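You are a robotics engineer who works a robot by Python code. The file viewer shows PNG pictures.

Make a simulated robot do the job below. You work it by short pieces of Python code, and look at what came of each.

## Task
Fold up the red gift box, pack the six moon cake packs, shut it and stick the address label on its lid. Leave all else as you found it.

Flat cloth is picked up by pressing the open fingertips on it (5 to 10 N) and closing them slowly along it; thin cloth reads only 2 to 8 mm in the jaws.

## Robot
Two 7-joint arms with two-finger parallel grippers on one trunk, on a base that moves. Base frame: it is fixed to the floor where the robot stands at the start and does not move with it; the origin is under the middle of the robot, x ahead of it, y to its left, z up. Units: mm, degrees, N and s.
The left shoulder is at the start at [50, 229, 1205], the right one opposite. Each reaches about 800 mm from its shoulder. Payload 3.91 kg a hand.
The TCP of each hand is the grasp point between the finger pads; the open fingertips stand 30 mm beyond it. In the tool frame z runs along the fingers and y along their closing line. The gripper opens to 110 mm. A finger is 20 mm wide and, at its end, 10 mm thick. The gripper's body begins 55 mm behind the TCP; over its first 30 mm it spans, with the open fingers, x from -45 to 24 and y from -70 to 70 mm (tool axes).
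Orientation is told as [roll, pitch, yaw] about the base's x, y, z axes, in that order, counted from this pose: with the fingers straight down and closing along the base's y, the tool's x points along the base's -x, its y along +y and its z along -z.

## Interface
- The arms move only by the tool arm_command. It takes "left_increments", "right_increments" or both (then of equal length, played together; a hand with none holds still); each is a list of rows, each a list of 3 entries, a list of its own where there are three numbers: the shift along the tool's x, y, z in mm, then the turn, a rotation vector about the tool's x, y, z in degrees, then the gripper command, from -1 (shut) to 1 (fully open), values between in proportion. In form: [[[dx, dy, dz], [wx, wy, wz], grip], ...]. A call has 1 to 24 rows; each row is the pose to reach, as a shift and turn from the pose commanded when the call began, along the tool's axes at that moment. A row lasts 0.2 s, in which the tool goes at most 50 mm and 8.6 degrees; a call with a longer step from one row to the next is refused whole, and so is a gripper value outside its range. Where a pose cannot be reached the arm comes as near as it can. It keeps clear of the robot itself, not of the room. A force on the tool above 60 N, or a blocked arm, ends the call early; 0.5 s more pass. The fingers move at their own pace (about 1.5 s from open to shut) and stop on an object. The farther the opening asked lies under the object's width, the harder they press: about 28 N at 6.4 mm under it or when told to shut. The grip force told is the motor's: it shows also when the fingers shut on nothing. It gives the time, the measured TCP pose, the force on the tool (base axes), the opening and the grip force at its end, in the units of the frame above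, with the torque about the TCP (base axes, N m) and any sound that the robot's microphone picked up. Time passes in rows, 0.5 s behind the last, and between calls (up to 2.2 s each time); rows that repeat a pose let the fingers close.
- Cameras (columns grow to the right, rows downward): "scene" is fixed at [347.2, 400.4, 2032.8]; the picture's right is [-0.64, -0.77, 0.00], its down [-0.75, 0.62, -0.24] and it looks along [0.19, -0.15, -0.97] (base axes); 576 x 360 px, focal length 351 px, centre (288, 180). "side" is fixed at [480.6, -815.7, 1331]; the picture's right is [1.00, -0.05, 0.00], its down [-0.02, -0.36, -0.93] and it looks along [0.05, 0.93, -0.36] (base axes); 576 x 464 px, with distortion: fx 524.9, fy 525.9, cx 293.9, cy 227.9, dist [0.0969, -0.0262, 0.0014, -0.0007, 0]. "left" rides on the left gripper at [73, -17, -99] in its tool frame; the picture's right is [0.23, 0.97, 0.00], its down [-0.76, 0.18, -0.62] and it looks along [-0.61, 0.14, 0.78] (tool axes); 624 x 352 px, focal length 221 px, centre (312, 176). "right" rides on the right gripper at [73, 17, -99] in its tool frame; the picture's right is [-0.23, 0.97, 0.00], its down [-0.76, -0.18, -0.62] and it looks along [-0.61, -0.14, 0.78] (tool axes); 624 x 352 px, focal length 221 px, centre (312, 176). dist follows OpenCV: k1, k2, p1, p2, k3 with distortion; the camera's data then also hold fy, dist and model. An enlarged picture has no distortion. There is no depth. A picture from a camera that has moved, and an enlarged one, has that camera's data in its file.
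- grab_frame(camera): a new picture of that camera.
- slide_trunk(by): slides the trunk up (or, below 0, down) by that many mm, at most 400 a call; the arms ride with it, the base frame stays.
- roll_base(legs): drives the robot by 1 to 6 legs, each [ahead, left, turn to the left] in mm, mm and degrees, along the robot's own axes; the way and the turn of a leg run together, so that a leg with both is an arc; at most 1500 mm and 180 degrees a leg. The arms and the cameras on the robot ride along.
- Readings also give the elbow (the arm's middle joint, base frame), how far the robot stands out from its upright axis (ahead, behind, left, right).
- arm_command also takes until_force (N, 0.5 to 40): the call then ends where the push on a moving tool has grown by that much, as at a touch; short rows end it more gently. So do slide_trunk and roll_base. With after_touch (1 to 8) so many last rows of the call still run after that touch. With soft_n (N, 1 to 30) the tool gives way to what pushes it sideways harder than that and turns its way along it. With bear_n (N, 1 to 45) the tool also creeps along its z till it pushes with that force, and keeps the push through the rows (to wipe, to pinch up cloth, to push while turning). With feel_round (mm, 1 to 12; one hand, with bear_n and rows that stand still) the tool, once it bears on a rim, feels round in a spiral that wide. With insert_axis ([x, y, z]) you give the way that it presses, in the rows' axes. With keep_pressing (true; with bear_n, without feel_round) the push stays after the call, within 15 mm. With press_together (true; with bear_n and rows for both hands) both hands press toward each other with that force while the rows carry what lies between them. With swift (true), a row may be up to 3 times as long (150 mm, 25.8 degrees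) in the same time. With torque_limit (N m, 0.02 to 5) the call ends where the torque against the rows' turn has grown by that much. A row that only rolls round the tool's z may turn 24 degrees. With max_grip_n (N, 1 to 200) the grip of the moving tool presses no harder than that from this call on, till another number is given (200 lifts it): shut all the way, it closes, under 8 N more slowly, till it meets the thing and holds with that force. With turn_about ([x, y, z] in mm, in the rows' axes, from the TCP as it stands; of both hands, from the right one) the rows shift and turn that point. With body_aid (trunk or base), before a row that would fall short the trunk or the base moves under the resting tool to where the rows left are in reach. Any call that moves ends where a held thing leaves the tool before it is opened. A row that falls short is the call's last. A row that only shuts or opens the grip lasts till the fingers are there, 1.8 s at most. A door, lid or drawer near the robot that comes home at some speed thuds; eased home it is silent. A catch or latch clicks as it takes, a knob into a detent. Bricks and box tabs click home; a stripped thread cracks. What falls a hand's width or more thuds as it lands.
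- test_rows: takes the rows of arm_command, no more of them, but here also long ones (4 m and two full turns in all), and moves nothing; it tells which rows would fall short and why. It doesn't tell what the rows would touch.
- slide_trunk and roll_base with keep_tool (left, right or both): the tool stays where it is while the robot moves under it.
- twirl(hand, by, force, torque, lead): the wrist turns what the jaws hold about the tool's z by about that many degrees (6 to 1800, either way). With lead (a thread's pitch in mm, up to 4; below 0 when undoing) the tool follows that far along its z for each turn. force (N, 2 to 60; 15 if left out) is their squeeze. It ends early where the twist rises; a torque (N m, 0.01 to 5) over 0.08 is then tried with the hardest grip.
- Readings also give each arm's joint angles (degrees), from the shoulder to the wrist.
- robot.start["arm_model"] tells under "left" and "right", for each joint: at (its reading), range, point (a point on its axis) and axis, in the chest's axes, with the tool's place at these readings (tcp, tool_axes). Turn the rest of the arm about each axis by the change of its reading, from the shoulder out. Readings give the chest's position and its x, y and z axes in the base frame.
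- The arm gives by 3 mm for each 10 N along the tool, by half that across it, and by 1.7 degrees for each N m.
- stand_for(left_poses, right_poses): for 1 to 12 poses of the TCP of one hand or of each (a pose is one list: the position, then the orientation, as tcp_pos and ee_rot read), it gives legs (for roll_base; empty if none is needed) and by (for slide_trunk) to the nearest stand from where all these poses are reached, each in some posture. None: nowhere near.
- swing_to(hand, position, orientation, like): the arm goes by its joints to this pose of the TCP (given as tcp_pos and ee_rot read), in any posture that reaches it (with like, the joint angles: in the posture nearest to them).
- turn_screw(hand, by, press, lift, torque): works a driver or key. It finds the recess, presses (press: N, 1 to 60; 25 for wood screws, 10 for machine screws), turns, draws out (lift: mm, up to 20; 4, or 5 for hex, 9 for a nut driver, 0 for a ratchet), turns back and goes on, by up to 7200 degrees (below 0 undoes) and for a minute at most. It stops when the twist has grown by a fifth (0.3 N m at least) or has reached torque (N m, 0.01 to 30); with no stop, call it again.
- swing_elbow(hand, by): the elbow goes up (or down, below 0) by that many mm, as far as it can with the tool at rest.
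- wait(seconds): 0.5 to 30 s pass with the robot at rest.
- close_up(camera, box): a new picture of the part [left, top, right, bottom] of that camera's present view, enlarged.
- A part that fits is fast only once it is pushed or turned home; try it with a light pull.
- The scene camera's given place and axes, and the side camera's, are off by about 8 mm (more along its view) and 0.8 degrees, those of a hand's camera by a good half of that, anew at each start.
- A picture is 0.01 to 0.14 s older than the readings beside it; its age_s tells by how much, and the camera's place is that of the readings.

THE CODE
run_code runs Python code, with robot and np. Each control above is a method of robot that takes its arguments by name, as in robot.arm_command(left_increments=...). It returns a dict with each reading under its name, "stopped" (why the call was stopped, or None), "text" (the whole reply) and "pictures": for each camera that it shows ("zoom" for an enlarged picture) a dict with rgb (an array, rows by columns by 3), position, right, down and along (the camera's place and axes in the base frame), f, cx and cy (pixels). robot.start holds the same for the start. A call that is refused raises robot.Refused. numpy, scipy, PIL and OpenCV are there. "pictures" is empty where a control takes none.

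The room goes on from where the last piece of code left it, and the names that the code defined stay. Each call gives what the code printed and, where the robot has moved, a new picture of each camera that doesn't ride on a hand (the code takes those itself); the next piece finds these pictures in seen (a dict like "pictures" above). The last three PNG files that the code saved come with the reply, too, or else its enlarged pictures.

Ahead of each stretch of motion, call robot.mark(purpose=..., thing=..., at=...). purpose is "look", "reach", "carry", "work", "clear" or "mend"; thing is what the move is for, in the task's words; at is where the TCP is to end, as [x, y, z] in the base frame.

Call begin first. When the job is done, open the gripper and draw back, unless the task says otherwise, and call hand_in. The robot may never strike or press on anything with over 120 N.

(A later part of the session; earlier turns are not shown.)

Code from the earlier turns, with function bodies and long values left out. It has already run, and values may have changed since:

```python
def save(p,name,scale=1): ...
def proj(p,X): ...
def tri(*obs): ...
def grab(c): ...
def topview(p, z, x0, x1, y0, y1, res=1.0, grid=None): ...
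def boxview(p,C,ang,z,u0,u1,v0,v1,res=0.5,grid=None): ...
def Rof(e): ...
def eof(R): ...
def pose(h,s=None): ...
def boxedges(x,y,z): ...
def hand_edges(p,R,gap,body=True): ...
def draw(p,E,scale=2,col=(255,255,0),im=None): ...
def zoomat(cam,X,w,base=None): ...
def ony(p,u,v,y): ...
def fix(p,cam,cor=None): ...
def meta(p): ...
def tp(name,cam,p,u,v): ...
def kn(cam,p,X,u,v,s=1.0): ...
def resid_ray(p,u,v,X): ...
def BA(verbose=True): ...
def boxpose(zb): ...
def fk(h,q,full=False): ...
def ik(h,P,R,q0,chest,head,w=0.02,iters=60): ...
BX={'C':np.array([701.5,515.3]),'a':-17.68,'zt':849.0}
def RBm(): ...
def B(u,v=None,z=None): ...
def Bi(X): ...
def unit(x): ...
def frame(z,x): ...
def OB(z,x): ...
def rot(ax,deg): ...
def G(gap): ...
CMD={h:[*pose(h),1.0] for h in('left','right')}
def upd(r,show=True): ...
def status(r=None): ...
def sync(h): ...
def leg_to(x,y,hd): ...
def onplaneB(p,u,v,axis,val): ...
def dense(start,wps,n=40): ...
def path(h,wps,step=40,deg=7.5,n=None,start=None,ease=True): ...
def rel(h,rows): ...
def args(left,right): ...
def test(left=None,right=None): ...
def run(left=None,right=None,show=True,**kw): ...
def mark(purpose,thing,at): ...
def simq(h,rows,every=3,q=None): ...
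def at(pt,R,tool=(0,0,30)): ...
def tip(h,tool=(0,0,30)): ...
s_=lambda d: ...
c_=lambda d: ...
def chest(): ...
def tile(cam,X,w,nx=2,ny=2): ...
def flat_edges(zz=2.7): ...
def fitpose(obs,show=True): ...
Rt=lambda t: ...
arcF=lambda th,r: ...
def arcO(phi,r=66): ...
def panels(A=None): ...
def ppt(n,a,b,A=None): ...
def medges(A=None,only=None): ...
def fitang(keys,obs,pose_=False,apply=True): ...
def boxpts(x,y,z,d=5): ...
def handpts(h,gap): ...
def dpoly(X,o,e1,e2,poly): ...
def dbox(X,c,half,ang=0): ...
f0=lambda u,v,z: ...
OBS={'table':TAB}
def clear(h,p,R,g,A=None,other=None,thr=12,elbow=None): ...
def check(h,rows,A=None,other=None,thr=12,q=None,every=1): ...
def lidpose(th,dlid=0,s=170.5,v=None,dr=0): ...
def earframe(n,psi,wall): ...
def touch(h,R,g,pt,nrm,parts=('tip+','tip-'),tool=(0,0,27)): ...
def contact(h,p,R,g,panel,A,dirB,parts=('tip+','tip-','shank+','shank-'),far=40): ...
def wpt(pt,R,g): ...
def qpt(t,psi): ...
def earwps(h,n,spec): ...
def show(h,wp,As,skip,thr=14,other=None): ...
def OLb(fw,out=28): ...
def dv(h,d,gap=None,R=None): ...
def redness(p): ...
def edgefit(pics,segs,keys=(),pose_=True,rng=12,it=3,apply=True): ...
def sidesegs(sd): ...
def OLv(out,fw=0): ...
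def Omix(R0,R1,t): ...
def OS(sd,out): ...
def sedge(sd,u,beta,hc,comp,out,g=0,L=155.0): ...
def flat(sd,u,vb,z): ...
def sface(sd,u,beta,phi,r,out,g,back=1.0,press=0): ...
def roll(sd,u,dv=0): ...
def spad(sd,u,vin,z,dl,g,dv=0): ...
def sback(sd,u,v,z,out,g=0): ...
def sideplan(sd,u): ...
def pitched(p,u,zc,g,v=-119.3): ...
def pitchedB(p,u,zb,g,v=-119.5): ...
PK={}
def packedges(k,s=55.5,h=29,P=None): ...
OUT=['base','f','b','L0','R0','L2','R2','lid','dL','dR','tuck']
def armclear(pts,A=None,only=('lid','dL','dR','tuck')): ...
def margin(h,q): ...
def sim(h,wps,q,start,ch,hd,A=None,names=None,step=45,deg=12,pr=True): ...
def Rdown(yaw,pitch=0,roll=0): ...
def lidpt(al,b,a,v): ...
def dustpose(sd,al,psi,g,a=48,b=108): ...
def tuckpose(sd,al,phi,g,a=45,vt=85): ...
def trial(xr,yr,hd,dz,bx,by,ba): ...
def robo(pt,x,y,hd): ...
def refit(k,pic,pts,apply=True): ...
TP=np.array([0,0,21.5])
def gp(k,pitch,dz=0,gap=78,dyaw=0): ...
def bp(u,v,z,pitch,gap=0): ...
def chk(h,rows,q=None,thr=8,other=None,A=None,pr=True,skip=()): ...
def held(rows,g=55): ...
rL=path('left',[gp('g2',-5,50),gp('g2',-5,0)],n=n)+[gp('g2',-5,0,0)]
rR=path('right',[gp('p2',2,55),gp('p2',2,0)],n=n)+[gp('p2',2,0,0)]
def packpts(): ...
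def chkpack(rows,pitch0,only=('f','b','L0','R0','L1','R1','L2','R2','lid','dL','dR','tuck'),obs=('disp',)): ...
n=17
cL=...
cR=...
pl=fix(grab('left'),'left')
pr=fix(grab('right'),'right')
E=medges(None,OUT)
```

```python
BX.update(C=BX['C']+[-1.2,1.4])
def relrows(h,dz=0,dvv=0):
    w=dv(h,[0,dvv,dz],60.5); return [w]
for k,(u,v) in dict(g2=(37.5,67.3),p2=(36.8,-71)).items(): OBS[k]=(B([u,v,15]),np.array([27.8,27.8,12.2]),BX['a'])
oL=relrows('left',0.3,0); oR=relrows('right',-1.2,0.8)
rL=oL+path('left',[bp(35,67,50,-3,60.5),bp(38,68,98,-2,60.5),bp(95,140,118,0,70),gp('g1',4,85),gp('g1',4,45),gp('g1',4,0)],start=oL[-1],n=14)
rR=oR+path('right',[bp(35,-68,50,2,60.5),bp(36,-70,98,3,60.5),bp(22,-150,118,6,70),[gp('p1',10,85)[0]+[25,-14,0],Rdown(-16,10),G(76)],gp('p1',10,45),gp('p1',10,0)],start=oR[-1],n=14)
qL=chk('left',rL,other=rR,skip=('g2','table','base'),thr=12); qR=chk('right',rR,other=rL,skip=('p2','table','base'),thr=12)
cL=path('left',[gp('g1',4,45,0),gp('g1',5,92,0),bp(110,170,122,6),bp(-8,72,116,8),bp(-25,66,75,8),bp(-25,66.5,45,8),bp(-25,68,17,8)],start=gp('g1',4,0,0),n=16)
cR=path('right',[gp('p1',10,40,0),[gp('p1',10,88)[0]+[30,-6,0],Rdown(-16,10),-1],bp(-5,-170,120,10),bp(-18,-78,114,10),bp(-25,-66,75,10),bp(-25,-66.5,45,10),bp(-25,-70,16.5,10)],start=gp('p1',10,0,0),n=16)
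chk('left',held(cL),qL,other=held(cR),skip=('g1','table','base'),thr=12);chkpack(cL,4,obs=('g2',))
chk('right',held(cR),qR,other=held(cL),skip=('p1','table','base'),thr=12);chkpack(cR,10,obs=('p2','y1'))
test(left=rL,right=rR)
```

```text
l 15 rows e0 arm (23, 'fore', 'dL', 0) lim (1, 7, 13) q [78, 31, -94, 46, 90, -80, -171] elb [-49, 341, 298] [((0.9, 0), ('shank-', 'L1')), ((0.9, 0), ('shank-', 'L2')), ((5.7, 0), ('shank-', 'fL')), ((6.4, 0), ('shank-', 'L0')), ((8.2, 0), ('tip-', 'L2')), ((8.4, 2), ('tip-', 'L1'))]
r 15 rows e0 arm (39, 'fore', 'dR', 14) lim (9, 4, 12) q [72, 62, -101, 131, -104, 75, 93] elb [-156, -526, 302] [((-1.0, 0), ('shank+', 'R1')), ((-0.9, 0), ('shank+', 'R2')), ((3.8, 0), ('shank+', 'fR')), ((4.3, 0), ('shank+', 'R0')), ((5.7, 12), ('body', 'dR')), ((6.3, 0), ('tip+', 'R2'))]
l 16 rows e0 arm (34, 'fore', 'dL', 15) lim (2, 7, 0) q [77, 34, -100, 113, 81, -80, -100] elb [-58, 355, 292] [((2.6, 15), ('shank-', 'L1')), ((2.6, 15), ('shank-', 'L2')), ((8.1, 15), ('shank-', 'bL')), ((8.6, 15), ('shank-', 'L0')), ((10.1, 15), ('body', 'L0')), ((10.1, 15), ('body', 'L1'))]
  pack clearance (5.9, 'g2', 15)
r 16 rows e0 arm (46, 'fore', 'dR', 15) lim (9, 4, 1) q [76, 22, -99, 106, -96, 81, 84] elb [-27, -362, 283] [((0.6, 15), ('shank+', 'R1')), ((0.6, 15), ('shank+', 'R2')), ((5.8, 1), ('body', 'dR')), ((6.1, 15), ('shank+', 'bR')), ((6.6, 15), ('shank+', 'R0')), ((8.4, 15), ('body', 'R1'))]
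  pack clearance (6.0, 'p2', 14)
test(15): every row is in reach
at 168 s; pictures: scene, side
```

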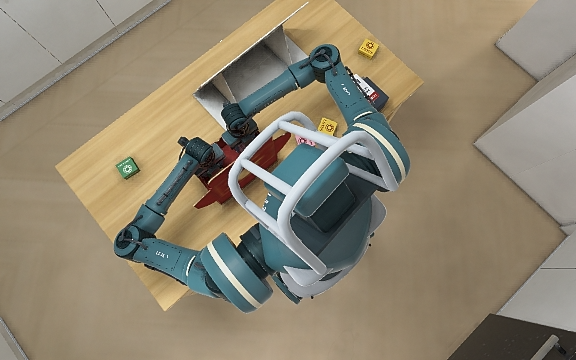

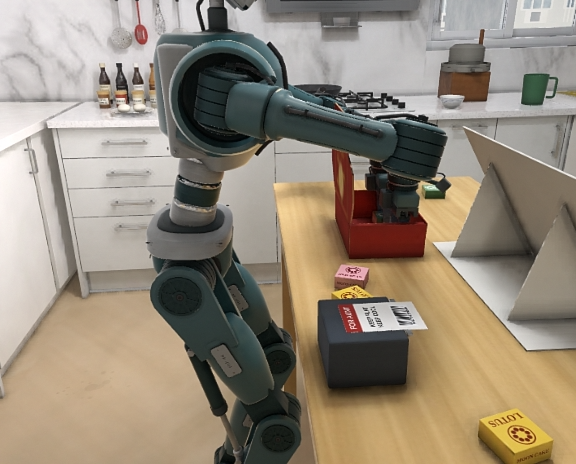

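```python
rL=oL+path('left',[bp(35,67,50,-3,60.5),bp(38,67.5,98,-2,60.5),bp(95,140,118,0,70),gp('g1',4,85,78,4),gp('g1',4,45,78,3),gp('g1',4,0,78,3)],start=oL[-1],n=14)
def off(w,d): return [w[0]+np.array(d,float),w[1],w[2]]
rR=oR+path('right',[bp(35,-68,50,2,60.5),bp(36,-68.5,98,4,60.5),bp(26,-150,118,9,70),off(gp('p1',14,85,76,6),[42,-16,0]),off(gp('p1',14,42,76),[14,-7,0]),gp('p1',14,0,76)],start=oR[-1],n=14)
chk('left',rL,other=rR,skip=('g2','table','base','L0','L1','L2','fL'),thr=12); chk('right',rR,other=rL,skip=('p2','table','base','R0','R1','R2','fR'),thr=16)
rL.append(gp('g1',4,0,0,3)); rR.append(gp('p1',14,0,0))
if test(left=rL,right=rR):
    mark('reach','moon cake packs: second green tea and red bean',rR[-1][0]); r=run(left=rL,right=rR)
pl=fix(grab('left'),'left'); pr=fix(grab('right'),'right')
for h,k in(('left','g1'),('right','p1')): p,R=pose(h); print(h,np.round(p+R@TP,1),PK[k])
save(draw(pl,packedges('g1',h=24.3),2),'a.png'); save(draw(pr,packedges('p1',h=24.3)+packedges('y1',h=24.3),2),'b.png')
ps=tile('scene',B([10,0,20]),110); save(draw(ps,medges(None,OUT),1),'c.png')
```

```text
l 15 rows e0 arm (23, 'fore', 'dL', 0) lim (3, 7, 14) q [71, 31, -75, 46, 75, -86, -169] elb [-55, 338, 270] [((10.6, 13), ('tip+', 'g1')), ((10.6, 13), ('tip-', 'g1'))]
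r 15 rows e0 arm (48, 'fore', 'dR', 14) lim (15, 4, 12) q [71, 62, -100, 128, -99, 76, 89] elb [-156, -526, 300] [((5.4, 14), ('shank+', 'y1')), ((5.5, 13), ('tip+', 'y1')), ((9.5, 13), ('tip-', 'p1')), ((10.2, 14), ('tip+', 'p1')), ((11.5, 14), ('shank+', 'p1')), ((11.5, 14), ('shank-', 'p1'))]
test(16): every row is in reach
t 173.6 stopped: None
  left tcpB [224.7 290.6  36. ] err [-0.2  1.8  1.1] dR0.0 F_B [-0.   0.6  0.2] T [-0.03, 0.02, 0.0] gap 55.8 16.3 q [70, 30, -72, 45, 73, -87, -170]
  right tcpB [ -91.  -245.2   33.8] err [-3.4 -3.  -0.6] dR0.1 F_B [ 0.1 -0.5 -0.3] T [-0.01, -0.02, -0.01] gap 55.0 16.1 q [69, 62, -98, 129, -100, 76, 89]
  > left joints allow a turn about the tool's z of: [0.0, -350.0]
  > right joints allow a turn about the tool's z of: [80.0, -260.0]
left [957.5 615.2 864.6] [957.7 613.3  -5.6]
right [637.6  81.8 862.9] [640.9  84.8 -21.6]
at 174 s; pictures: scene, side, a.png, b.png, c.png
```

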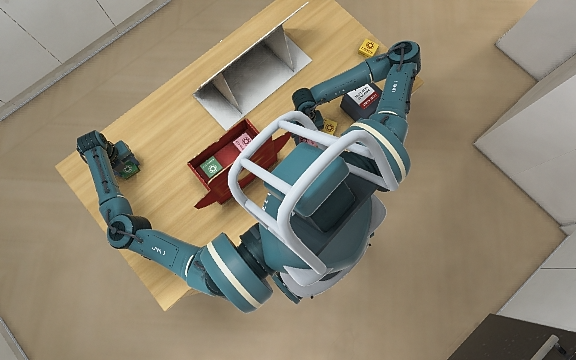

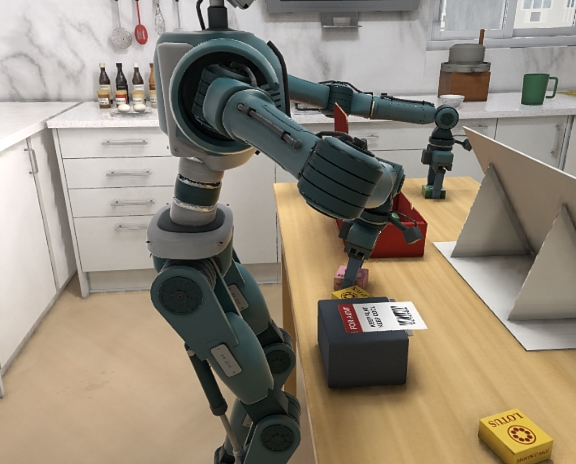

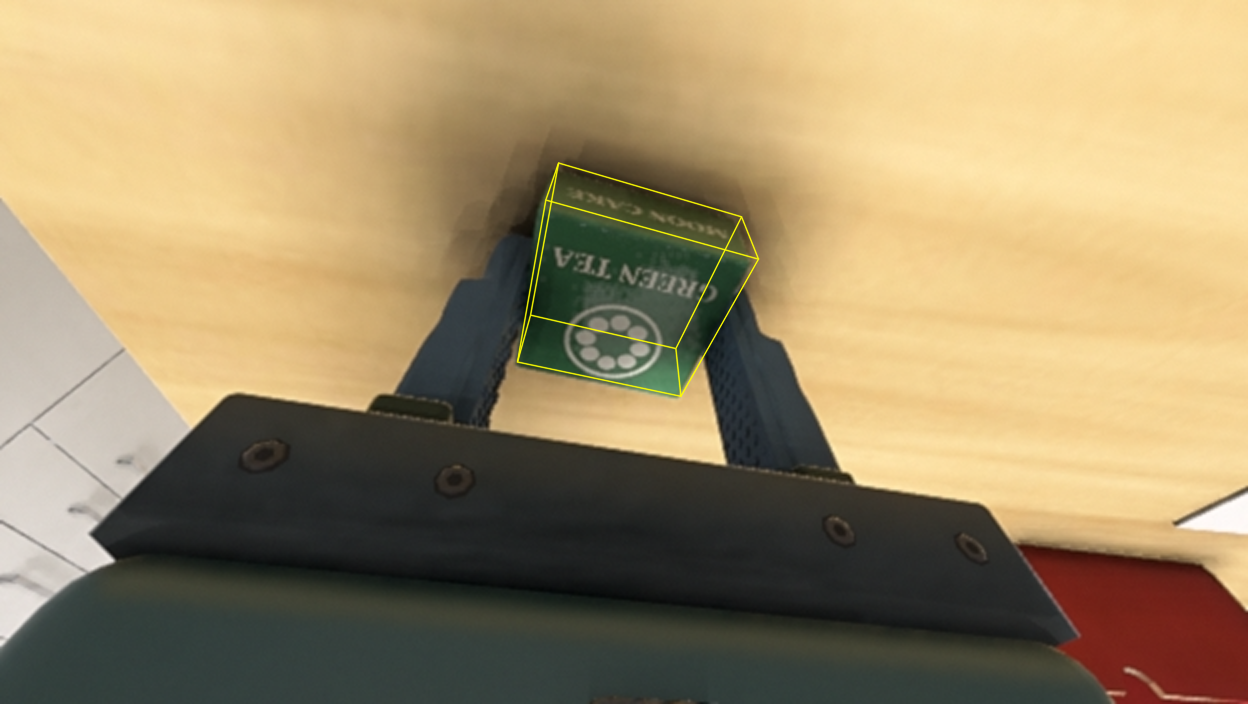

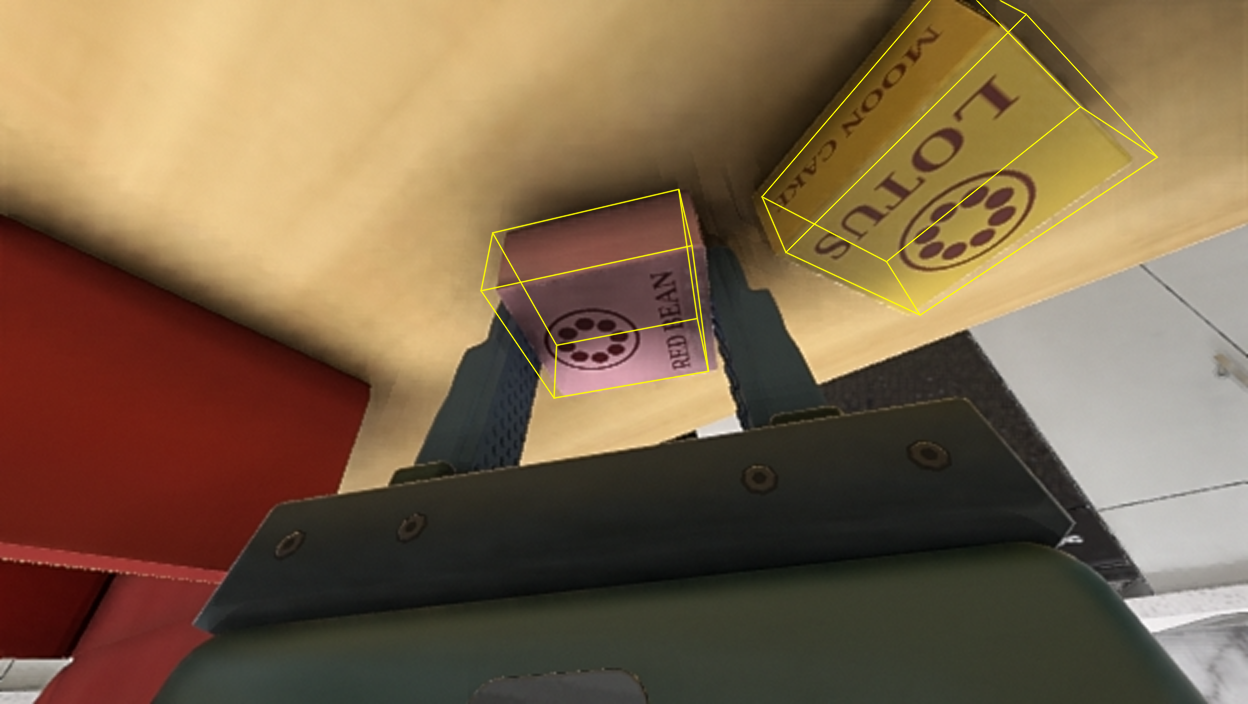

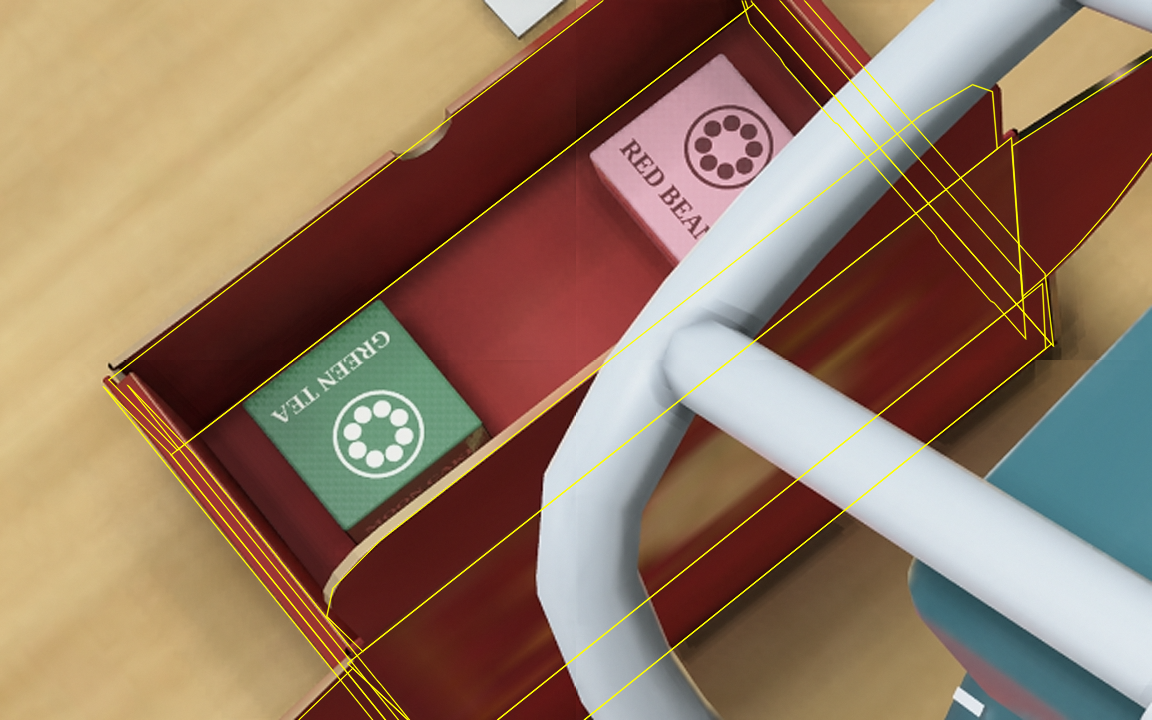

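```python
for k,pts in dict(g2=[(244,404),(379,299),(483,424),(345,530)],p2=[(590,156),(722,53)]).items(): print(k,[np.round(onplaneB(ps,u,v,2,27)[:2],1).tolist() for u,v in pts])
refit('y1',pr,[(918/2,310/2),(1131/2,158/2),(783/2,249/2)])
cL=path('left',[gp('g1',4,45,0,3),gp('g1',5,92,0,3),bp(110,170,122,6),bp(-8,72,116,7),bp(-25,66,75,7),bp(-25.5,66,45,7),bp(-25.5,67.7,18.3,7)],n=16)
cR=path('right',[off(gp('p1',14,40,0),[14,-6,0]),off(gp('p1',14,88,0,6),[46,-14,0]),bp(2,-175,122,14),bp(-16,-80,114,14),bp(-26,-67,75,14),bp(-26.5,-67,45,14),bp(-26.5,-69.5,15.8,14)],n=16)
chk('left',held(cL),other=held(cR),skip=('g1','table','base','L0','L1','L2','fL','bL'),thr=12);chkpack(cL,4,obs=('g2',))
chk('right',held(cR),other=held(cL),skip=('p1','table','base','fR','bR'),thr=12);chkpack(cR,14,obs=('p2','y1'))
if test(left=cL,right=cR):
    mark('carry','moon cake packs into the box',cR[-1][0]); r=run(left=cL,right=cR)
for h in('left','right'): print(h,np.round(tip(h,TP),1))
pl=fix(grab('left'),'left'); pr=fix(grab('right'),'right'); save(pl,'a.png',2); save(pr,'b.png',2)
```

```text
g2 [[67.9, 94.2], [68.0, 39.0], [12.2, 39.0], [12.9, 94.7]]
p2 [[62.4, -44.3], [62.6, -100.2]]
y1 [[2.7, 0.4], [3.3, 4.6], [1.6, 0.6]]
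l 16 rows e0 arm (6, 'fore', 'dL', 15) lim (4, 7, 0) q [57, 34, -78, 114, 69, -96, -104] elb [-92, 354, 217] [((21.0, 13), ('body', 'OTHER'))]
  pack clearance (6.8, 'g2', 15)
r 16 rows e0 arm (51, 'fore', 'dR', 15) lim (15, 4, 0) q [74, 22, -97, 102, -93, 83, 81] elb [-30, -360, 274] [((1.1, 15), ('shank+', 'R1')), ((1.1, 15), ('shank+', 'R2')), ((4.9, 15), ('body', 'R1')), ((5.0, 15), ('body', 'R2')), ((5.2, 15), ('body', 'R0')), ((7.1, 15), ('shank+', 'R0'))]
  pack clearance (7.5, 'p2', 14)
test(16): every row is in reach
t 177.2 stopped: None
  left tcpB [-23.2  68.4  39.4] err [-0.3  0.7 -0.2] dR0.4 F_B [-0.5 -0.4 -0.2] T [0.0, -0.03, -0.01] gap 55.8 16.3 q [62, 35, -84, 115, 72, -92, -102]
  right tcpB [-24.4 -68.4  36.7] err [-3.1  1.1  0. ] dR0.0 F_B [-0.8  0.3  3.9] T [-0.01, 0.08, -0.03] gap 55.0 16.2 q [75, 22, -98, 103, -92, 82, 82]
  > left joints allow a turn about the tool's z of: [70.0, -280.0]
  > right joints allow a turn about the tool's z of: [90.0, -250.0]
left [-25.7  68.4  18. ]
right [-29.6 -68.4  15.8]
at 177 s; pictures: scene, side, a.png, b.png
```

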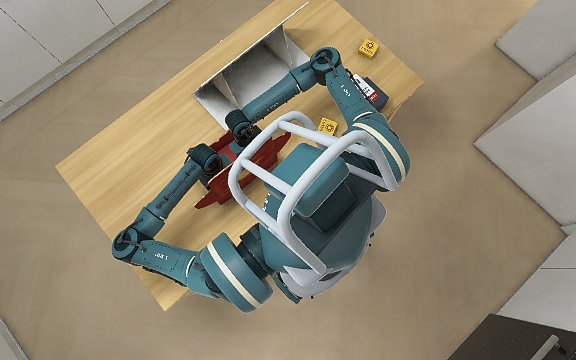

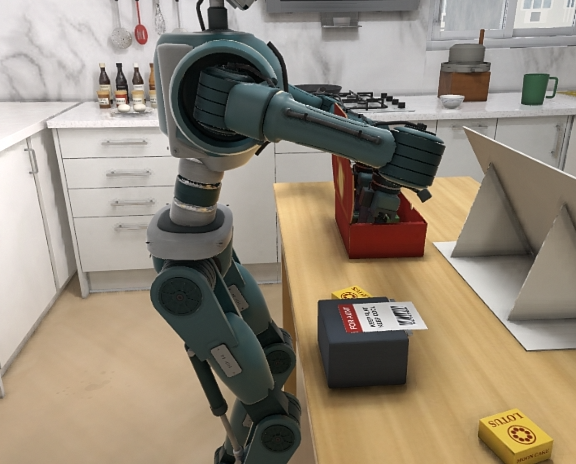

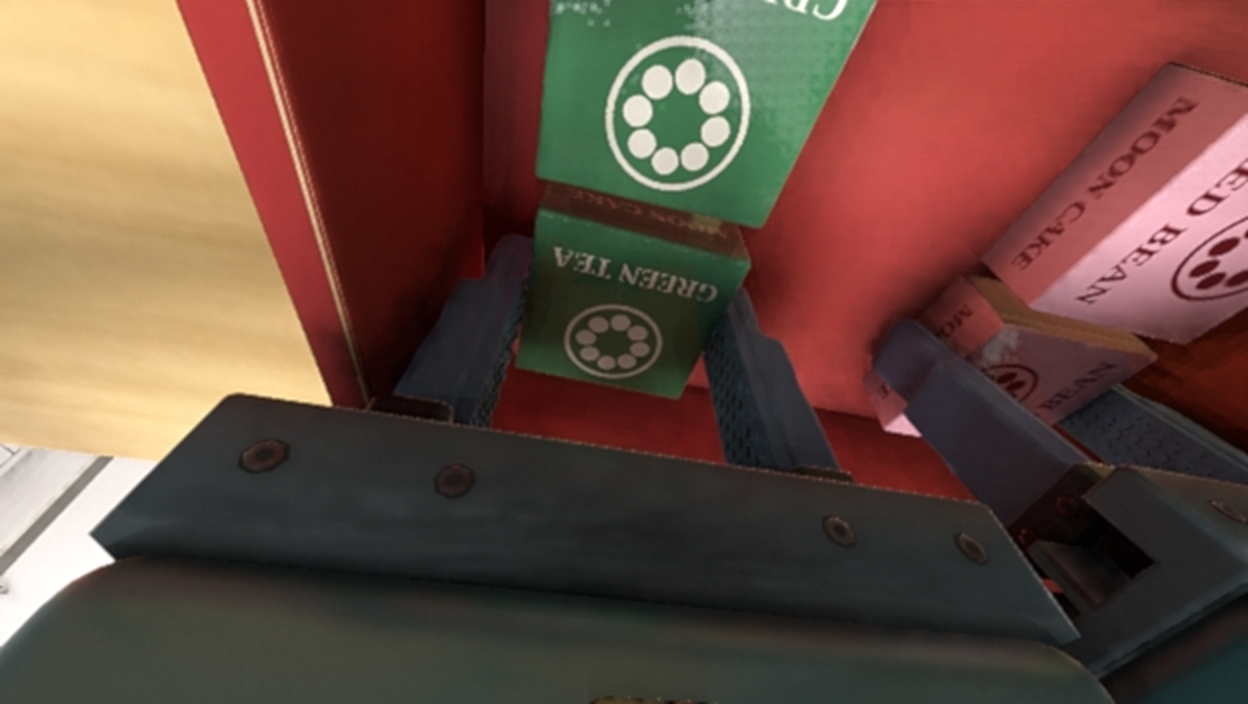

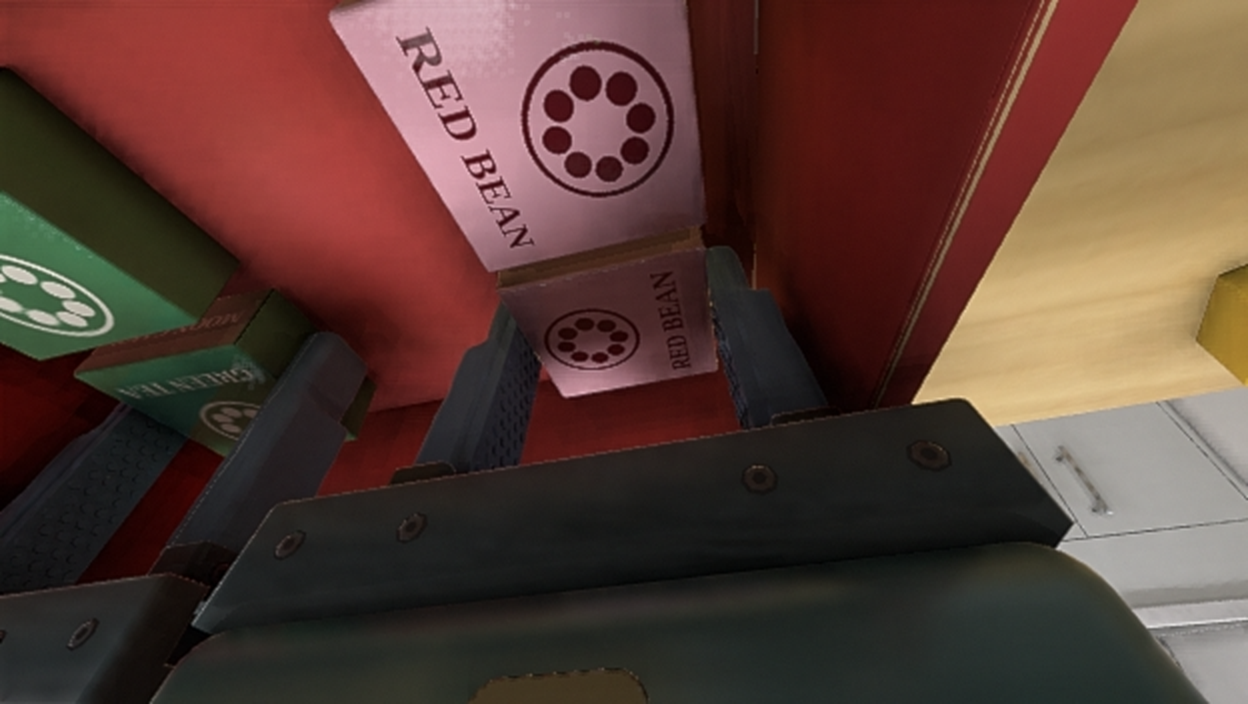

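```python
OBS['g2']=(B([38,67,15]),np.array([27.8,27.8,12.2]),0);OBS['g1']=(B([-25,68,15]),np.array([27.8,27.8,12.2]),0);OBS['p2']=(B([34,-71,15]),np.array([27.8,27.8,12.2]),0);OBS['p1']=(B([-27.6,-68.4,15]),np.array([27.8,27.8,12.2]),0)
def dustpose(sd,al,psi,g,a=54,b=103,cam=1):
    e=np.array([c_(al),0,s_(al)]);n=np.array([s_(al),0,-c_(al)]);d=sd*c_(psi)*np.array([0,1,0])+s_(psi)*n
    R=OB(-e,cam*d);return [at(lidpt(al,b,0,sd*113)+a*d+[-2,0,0],R),R,G(g)]
oL=relrows('left',-0.8,-0.3); oR=relrows('right',1,0)
Wd=dustpose(1,91,0,36,b=165); Rl0=bp(0,0,0,7)[1]
rL=oL+path('left',[bp(-22,67,50,7,60.5),bp(-12,68,100,7,60.5),[B([8,130,175]),Omix(Rl0,Wd[1],.25),G(52)],[B([-10,172,255]),Omix(Rl0,Wd[1],.7),G(42)],[Wd[0]+[22,3,8],Wd[1],G(36)],Wd],start=oL[-1],n=16)
rR=oR+path('right',[bp(-20,-68,50,14,60.5),bp(-8,-69,100,14,60.5),bp(0,-170,120,13,70),off(gp('y1',12,88,76,-6),[24,16,0]),off(gp('y1',12,42,76),[8,4,0]),gp('y1',12,0,76)],start=oR[-1],n=16)
chk('left',rL,other=rR,skip=('g1','g2','table','base','L0','L1','L2','fL','bL'),thr=20); qR=chk('right',rR,other=rL,skip=('p2','p1','table','base','R0','R1','R2','fR','bR'),thr=16)
cR=path('right',[off(gp('y1',12,45,0),[8,6,0]),off(gp('y1',12,95,0,-5),[40,50,0]),bp(0,-170,122,12),bp(-16,-12,114,12),bp(-25,0,75,12),bp(-25,0,16,12)],start=gp('y1',12,0,0),step=40)
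chk('right',held(cR),qR,other=rL[-1],skip=('y1','table','base'),thr=12);chkpack(cR,12,obs=('p2','p1','g1','disp'))
test(left=rL,right=rR)
```

```text
l 17 rows e0 arm (12, 'fore', 'dL', 0) lim (5, 6, 12) q [88, 57, -61, 138, 110, -109, -6] elb [-136, 445, 359] [((23.1, 1), ('body', 'OTHER'))]
r 17 rows e0 arm (52, 'fore', 'dR', 0) lim (11, 4, 13) q [73, 73, -102, 131, -106, 82, 34] elb [-209, -554, 318] [((9.9, 15), ('tip-', 'y1')), ((10.2, 16), ('tip+', 'y1')), ((11.8, 16), ('shank+', 'y1')), ((11.8, 16), ('shank-', 'y1')), ((23.1, 1), ('body', 'OTHER'))]
r 14 rows e0 arm (46, 'fore', 'dR', 13) lim (11, 4, 0) q [76, 10, -98, 94, -93, 82, 85] elb [-16, -294, 276] [((2.7, 12), ('tip-', 'g1')), ((3.1, 12), ('tip+', 'p1')), ((5.6, 13), ('shank+', 'p1')), ((5.6, 13), ('shank-', 'g1'))]
  pack clearance (12.2, 'g1', 12)
test(17): every row is in reach
at 177 s; pictures: scene, side
```

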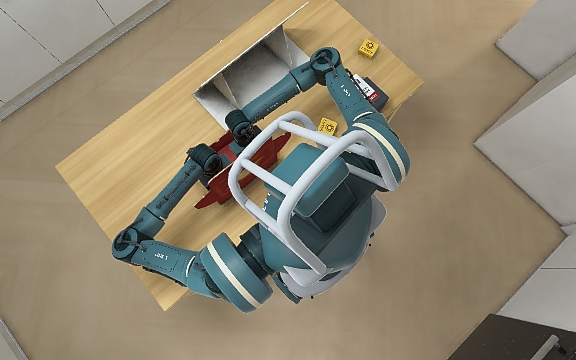

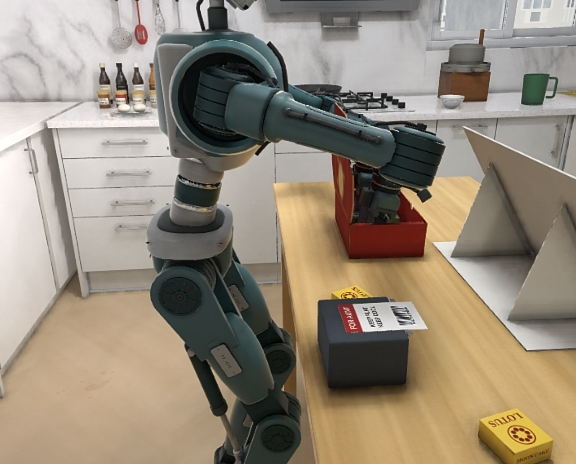

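```python
import inspect
status()
for r in rL: print(np.round(r[0],1),round(r[2],2))
print()
for r in rR: print(np.round(r[0],1),round(r[2],2))
print()
for r in cR: print(np.round(r[0],1),round(r[2],2))
```

```text
t 177.2 stopped: None
  left tcpB [-23.2  68.4  39.4] err [-0.3  0.7 -0.2] dR0.4 F_B [-0.5 -0.4 -0.2] T [0.0, -0.03, -0.01] gap 55.8 16.3 q [62, 35, -84, 115, 72, -92, -102]
  right tcpB [-24.4 -68.4  36.7] err [-3.1  1.1  0. ] dR0.0 F_B [-0.8  0.3  3.9] T [-0.01, 0.08, -0.03] gap 55.0 16.2 q [75, 22, -98, 103, -92, 82, 82]
  > left joints allow a turn about the tool's z of: [70.0, -280.0]
  > right joints allow a turn about the tool's z of: [90.0, -250.0]
[711.  392.3 888.8] 0.1
[715.3 391.9 926.7] 0.1
[722.8 392.7 964.1] 0.1
[729.5 401.  985.6] 0.06
[ 736.8  424.1 1001.6] 0.01
[ 741.6  448.6 1018.4] -0.04
[ 741.7  461.1 1033.4] -0.08
[ 740.1  471.1 1048.5] -0.11
[ 737.3  480.7 1064.8] -0.14
[ 733.6  488.9 1080.6] -0.17
[ 729.2  494.7 1094.5] -0.2
[ 724.3  496.9 1104.7] -0.24
[ 714.3  496.8 1114.1] -0.26
[ 699.   496.3 1122.5] -0.29
[ 682.5  495.7 1128.3] -0.32
[ 664.3  494.4 1129.3] -0.35
[ 649.2  492.  1122. ] -0.35

[712.4 255.4 887.7] 0.1
[718.  256.9 916.5] 0.1
[724.4 256.7 945.3] 0.1
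[731.7 254.6 973.3] 0.11
[735.3 227.3 983.2] 0.17
[737.1 198.4 987.9] 0.21
[738.2 169.1 990.5] 0.25
[736.4 139.8 990.7] 0.28
[726.5 112.1 989.4] 0.3
[713.   86.1 987.3] 0.32
[697.4  61.3 984.6] 0.33
[680.4  37.5 980.8] 0.35
[662.5  15.9 974.6] 0.37
[649.9   5.6 954.4] 0.38
[642.8   1.1 926.2] 0.38
[636.7  -2.2 897.6] 0.38
[634.9  -2.9 884.5] 0.38

[640.8   1.4 921.9] -1.0
[653.4  15.9 954.5] -1.0
[671.   40.9 977.1] -1.0
[692.3  68.7 985. ] -1.0
[715.6  98.6 989.7] -1.0
[733.7 132.  992.5] -1.0
[737.7 169.8 992.9] -1.0
[735.5 207.9 992.3] -1.0
[732.2 246.  991. ] -1.0
[727.8 284.  988.9] -1.0
[719.4 317.9 979.1] -1.0
[713.3 324.9 942.5] -1.0
[713.3 324.9 904.2] -1.0
[713.3 324.9 887. ] -1.0
at 177 s; pictures: none, as the robot has not moved
```

```python
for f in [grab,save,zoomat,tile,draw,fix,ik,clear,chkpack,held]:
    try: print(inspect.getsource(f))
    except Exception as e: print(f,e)
for c in ['scene','side','right']:
    p=robot.grab_frame(camera=c)['pictures'][c]; save(p,c,2)
```

```text
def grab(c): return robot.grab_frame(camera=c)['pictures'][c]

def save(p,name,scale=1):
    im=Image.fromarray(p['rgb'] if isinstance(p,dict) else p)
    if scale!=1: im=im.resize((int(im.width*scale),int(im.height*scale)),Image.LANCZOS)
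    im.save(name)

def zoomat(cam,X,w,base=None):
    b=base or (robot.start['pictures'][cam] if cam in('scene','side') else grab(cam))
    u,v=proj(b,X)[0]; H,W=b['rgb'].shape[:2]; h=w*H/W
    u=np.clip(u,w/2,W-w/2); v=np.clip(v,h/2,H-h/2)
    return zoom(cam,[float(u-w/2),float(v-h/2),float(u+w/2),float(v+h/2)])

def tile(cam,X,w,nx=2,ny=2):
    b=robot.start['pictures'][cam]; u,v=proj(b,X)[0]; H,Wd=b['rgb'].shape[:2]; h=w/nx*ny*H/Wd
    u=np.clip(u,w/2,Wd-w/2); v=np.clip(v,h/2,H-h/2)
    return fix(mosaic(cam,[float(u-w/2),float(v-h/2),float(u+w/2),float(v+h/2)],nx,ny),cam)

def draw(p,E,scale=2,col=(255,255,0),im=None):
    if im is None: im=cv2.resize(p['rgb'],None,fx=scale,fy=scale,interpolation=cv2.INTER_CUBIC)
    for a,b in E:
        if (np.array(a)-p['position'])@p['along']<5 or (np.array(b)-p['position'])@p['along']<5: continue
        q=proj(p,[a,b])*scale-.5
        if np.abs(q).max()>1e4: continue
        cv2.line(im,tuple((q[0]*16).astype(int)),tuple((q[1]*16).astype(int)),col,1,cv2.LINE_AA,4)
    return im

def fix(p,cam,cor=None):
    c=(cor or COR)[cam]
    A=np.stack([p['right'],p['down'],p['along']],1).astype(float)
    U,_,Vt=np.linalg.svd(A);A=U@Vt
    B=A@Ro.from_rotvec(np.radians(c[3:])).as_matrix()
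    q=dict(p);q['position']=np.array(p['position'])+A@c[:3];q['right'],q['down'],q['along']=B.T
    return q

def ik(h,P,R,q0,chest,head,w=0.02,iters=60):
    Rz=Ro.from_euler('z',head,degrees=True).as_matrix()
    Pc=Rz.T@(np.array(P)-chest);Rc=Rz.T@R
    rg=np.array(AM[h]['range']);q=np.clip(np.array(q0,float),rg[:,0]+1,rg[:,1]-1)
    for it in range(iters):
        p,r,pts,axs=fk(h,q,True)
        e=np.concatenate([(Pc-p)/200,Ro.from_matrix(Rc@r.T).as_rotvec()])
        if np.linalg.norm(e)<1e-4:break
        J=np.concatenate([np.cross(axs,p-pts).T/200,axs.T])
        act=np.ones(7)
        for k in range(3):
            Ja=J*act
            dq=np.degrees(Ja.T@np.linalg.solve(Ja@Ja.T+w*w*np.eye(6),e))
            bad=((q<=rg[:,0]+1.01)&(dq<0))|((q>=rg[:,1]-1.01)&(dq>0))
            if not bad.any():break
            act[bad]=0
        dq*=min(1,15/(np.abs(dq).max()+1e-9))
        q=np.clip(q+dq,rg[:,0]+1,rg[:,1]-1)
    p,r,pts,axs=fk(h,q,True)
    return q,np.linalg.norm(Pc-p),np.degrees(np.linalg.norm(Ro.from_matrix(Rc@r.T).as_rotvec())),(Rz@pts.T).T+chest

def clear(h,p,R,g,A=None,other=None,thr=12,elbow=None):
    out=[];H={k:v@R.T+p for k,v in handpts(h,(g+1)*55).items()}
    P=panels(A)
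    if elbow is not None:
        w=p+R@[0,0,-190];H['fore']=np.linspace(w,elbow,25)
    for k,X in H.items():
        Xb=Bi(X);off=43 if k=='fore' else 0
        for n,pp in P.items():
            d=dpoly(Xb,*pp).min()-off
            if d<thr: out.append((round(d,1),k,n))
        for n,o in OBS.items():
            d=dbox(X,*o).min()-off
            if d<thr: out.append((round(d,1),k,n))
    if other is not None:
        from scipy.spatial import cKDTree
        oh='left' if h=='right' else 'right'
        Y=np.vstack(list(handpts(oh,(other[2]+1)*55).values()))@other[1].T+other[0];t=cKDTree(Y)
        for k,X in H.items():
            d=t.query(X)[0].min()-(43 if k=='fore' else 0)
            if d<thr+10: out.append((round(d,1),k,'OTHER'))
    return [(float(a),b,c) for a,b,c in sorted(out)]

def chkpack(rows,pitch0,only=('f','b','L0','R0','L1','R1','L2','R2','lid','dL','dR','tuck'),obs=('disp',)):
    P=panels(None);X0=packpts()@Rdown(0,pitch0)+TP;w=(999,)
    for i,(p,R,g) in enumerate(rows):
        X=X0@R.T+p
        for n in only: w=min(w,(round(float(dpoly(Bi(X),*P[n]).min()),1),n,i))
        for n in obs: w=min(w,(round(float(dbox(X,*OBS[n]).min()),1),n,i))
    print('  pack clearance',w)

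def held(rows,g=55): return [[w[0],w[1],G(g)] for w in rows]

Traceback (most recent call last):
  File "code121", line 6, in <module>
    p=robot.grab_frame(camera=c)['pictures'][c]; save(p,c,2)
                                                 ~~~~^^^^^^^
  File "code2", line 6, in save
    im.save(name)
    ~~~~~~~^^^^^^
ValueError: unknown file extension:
at 177 s; pictures: none, as the robot has not moved
```

```python
for c in ['scene','side','right']:
    p=grab(c); save(p,c+'.png',2)
```

```text
at 177 s; pictures: scene.png, side.png, right.png
```

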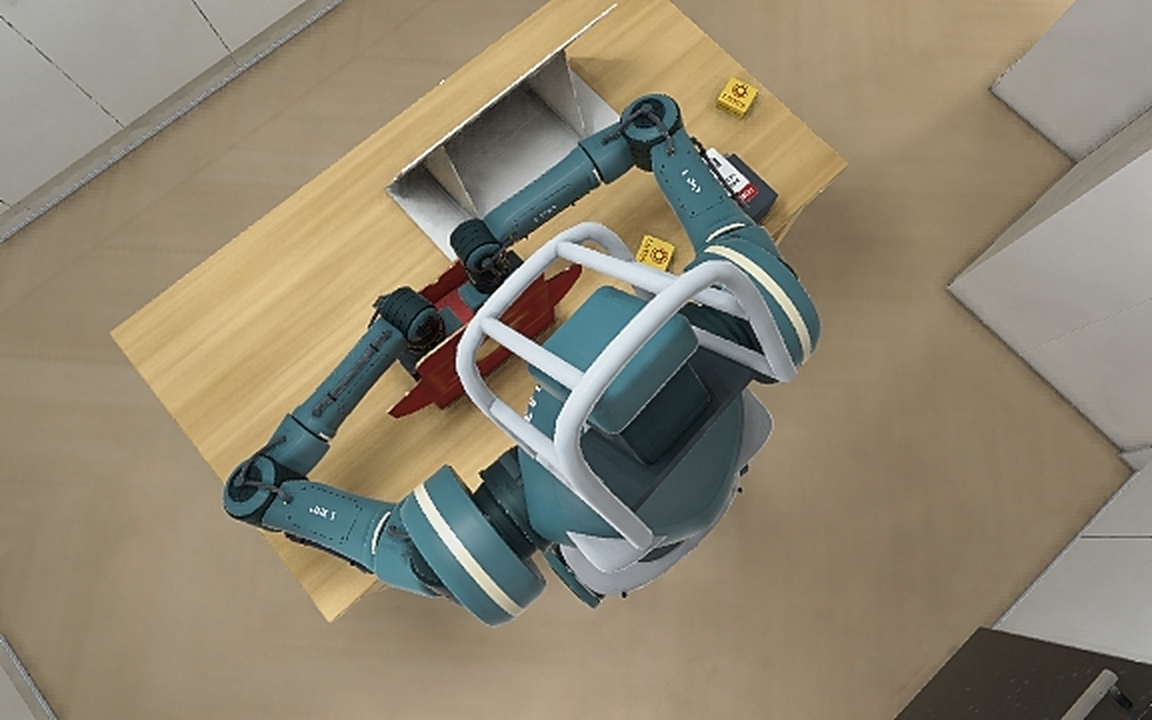

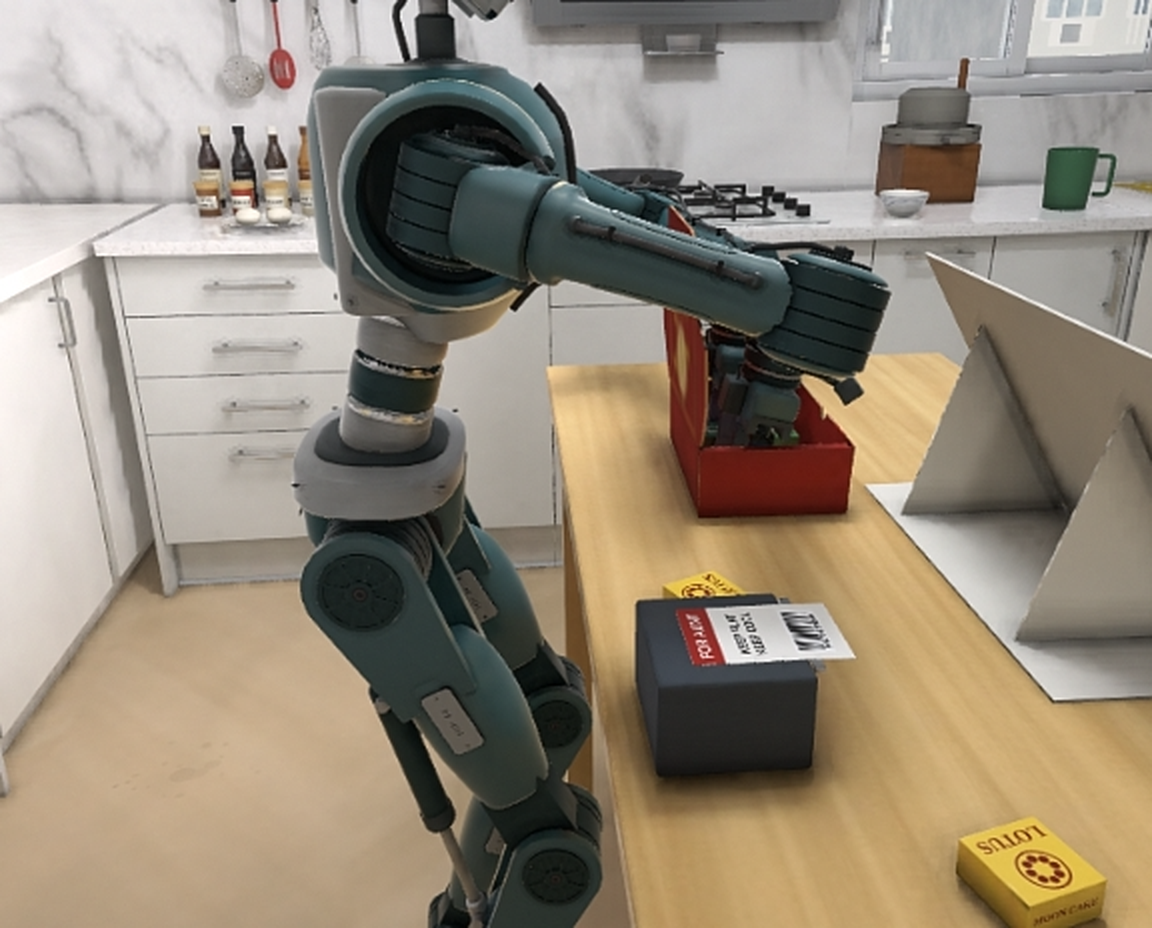

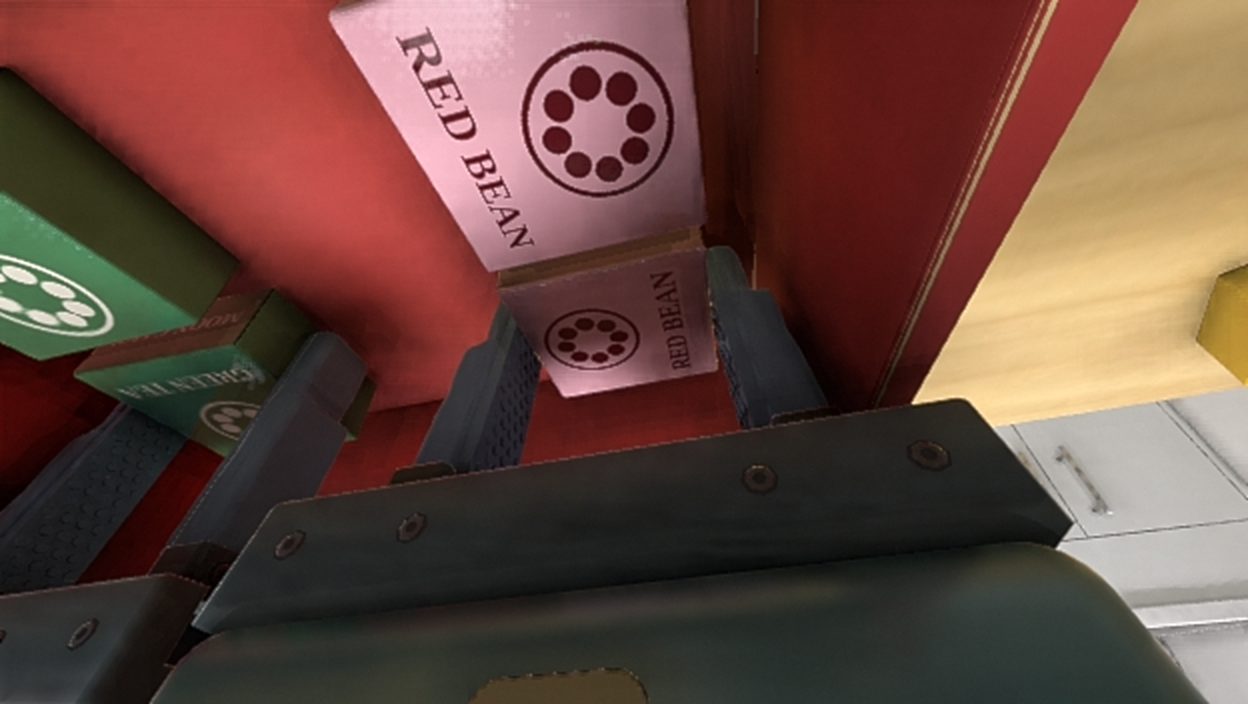

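```python
w=gp('y1',12,0,0)
mark('reach','moon cake pack',w[0])
r=run(left=rL,right=rR+[w])
p=grab('right');save(p,'r.png',2)
p=grab('left');save(p,'l.png',2)
```

```text
t 182.4 stopped: None
  left tcpB [-84.6 169.8 272.5] err [0.3 2.8 0.5] dR0.3 F_B [-0.4 -0.1  0.5] T [0.01, 0.0, 0.02] gap 36.6 0.0 q [94, 59, -67, 139, 110, -105, -8]
  right tcpB [-101.5 -328.8   33.6] err [-3.2 -0.8 -0.9] dR0.1 F_B [0.5 0.1 0. ] T [-0.02, -0.04, 0.0] gap 55.4 15.9 q [72, 73, -102, 132, -107, 82, 34]
  > left joints allow a turn about the tool's z of: [160.0, -180.0]
  > right joints allow a turn about the tool's z of: [140.0, -200.0]
at 182 s; pictures: scene, side, r.png, l.png
```

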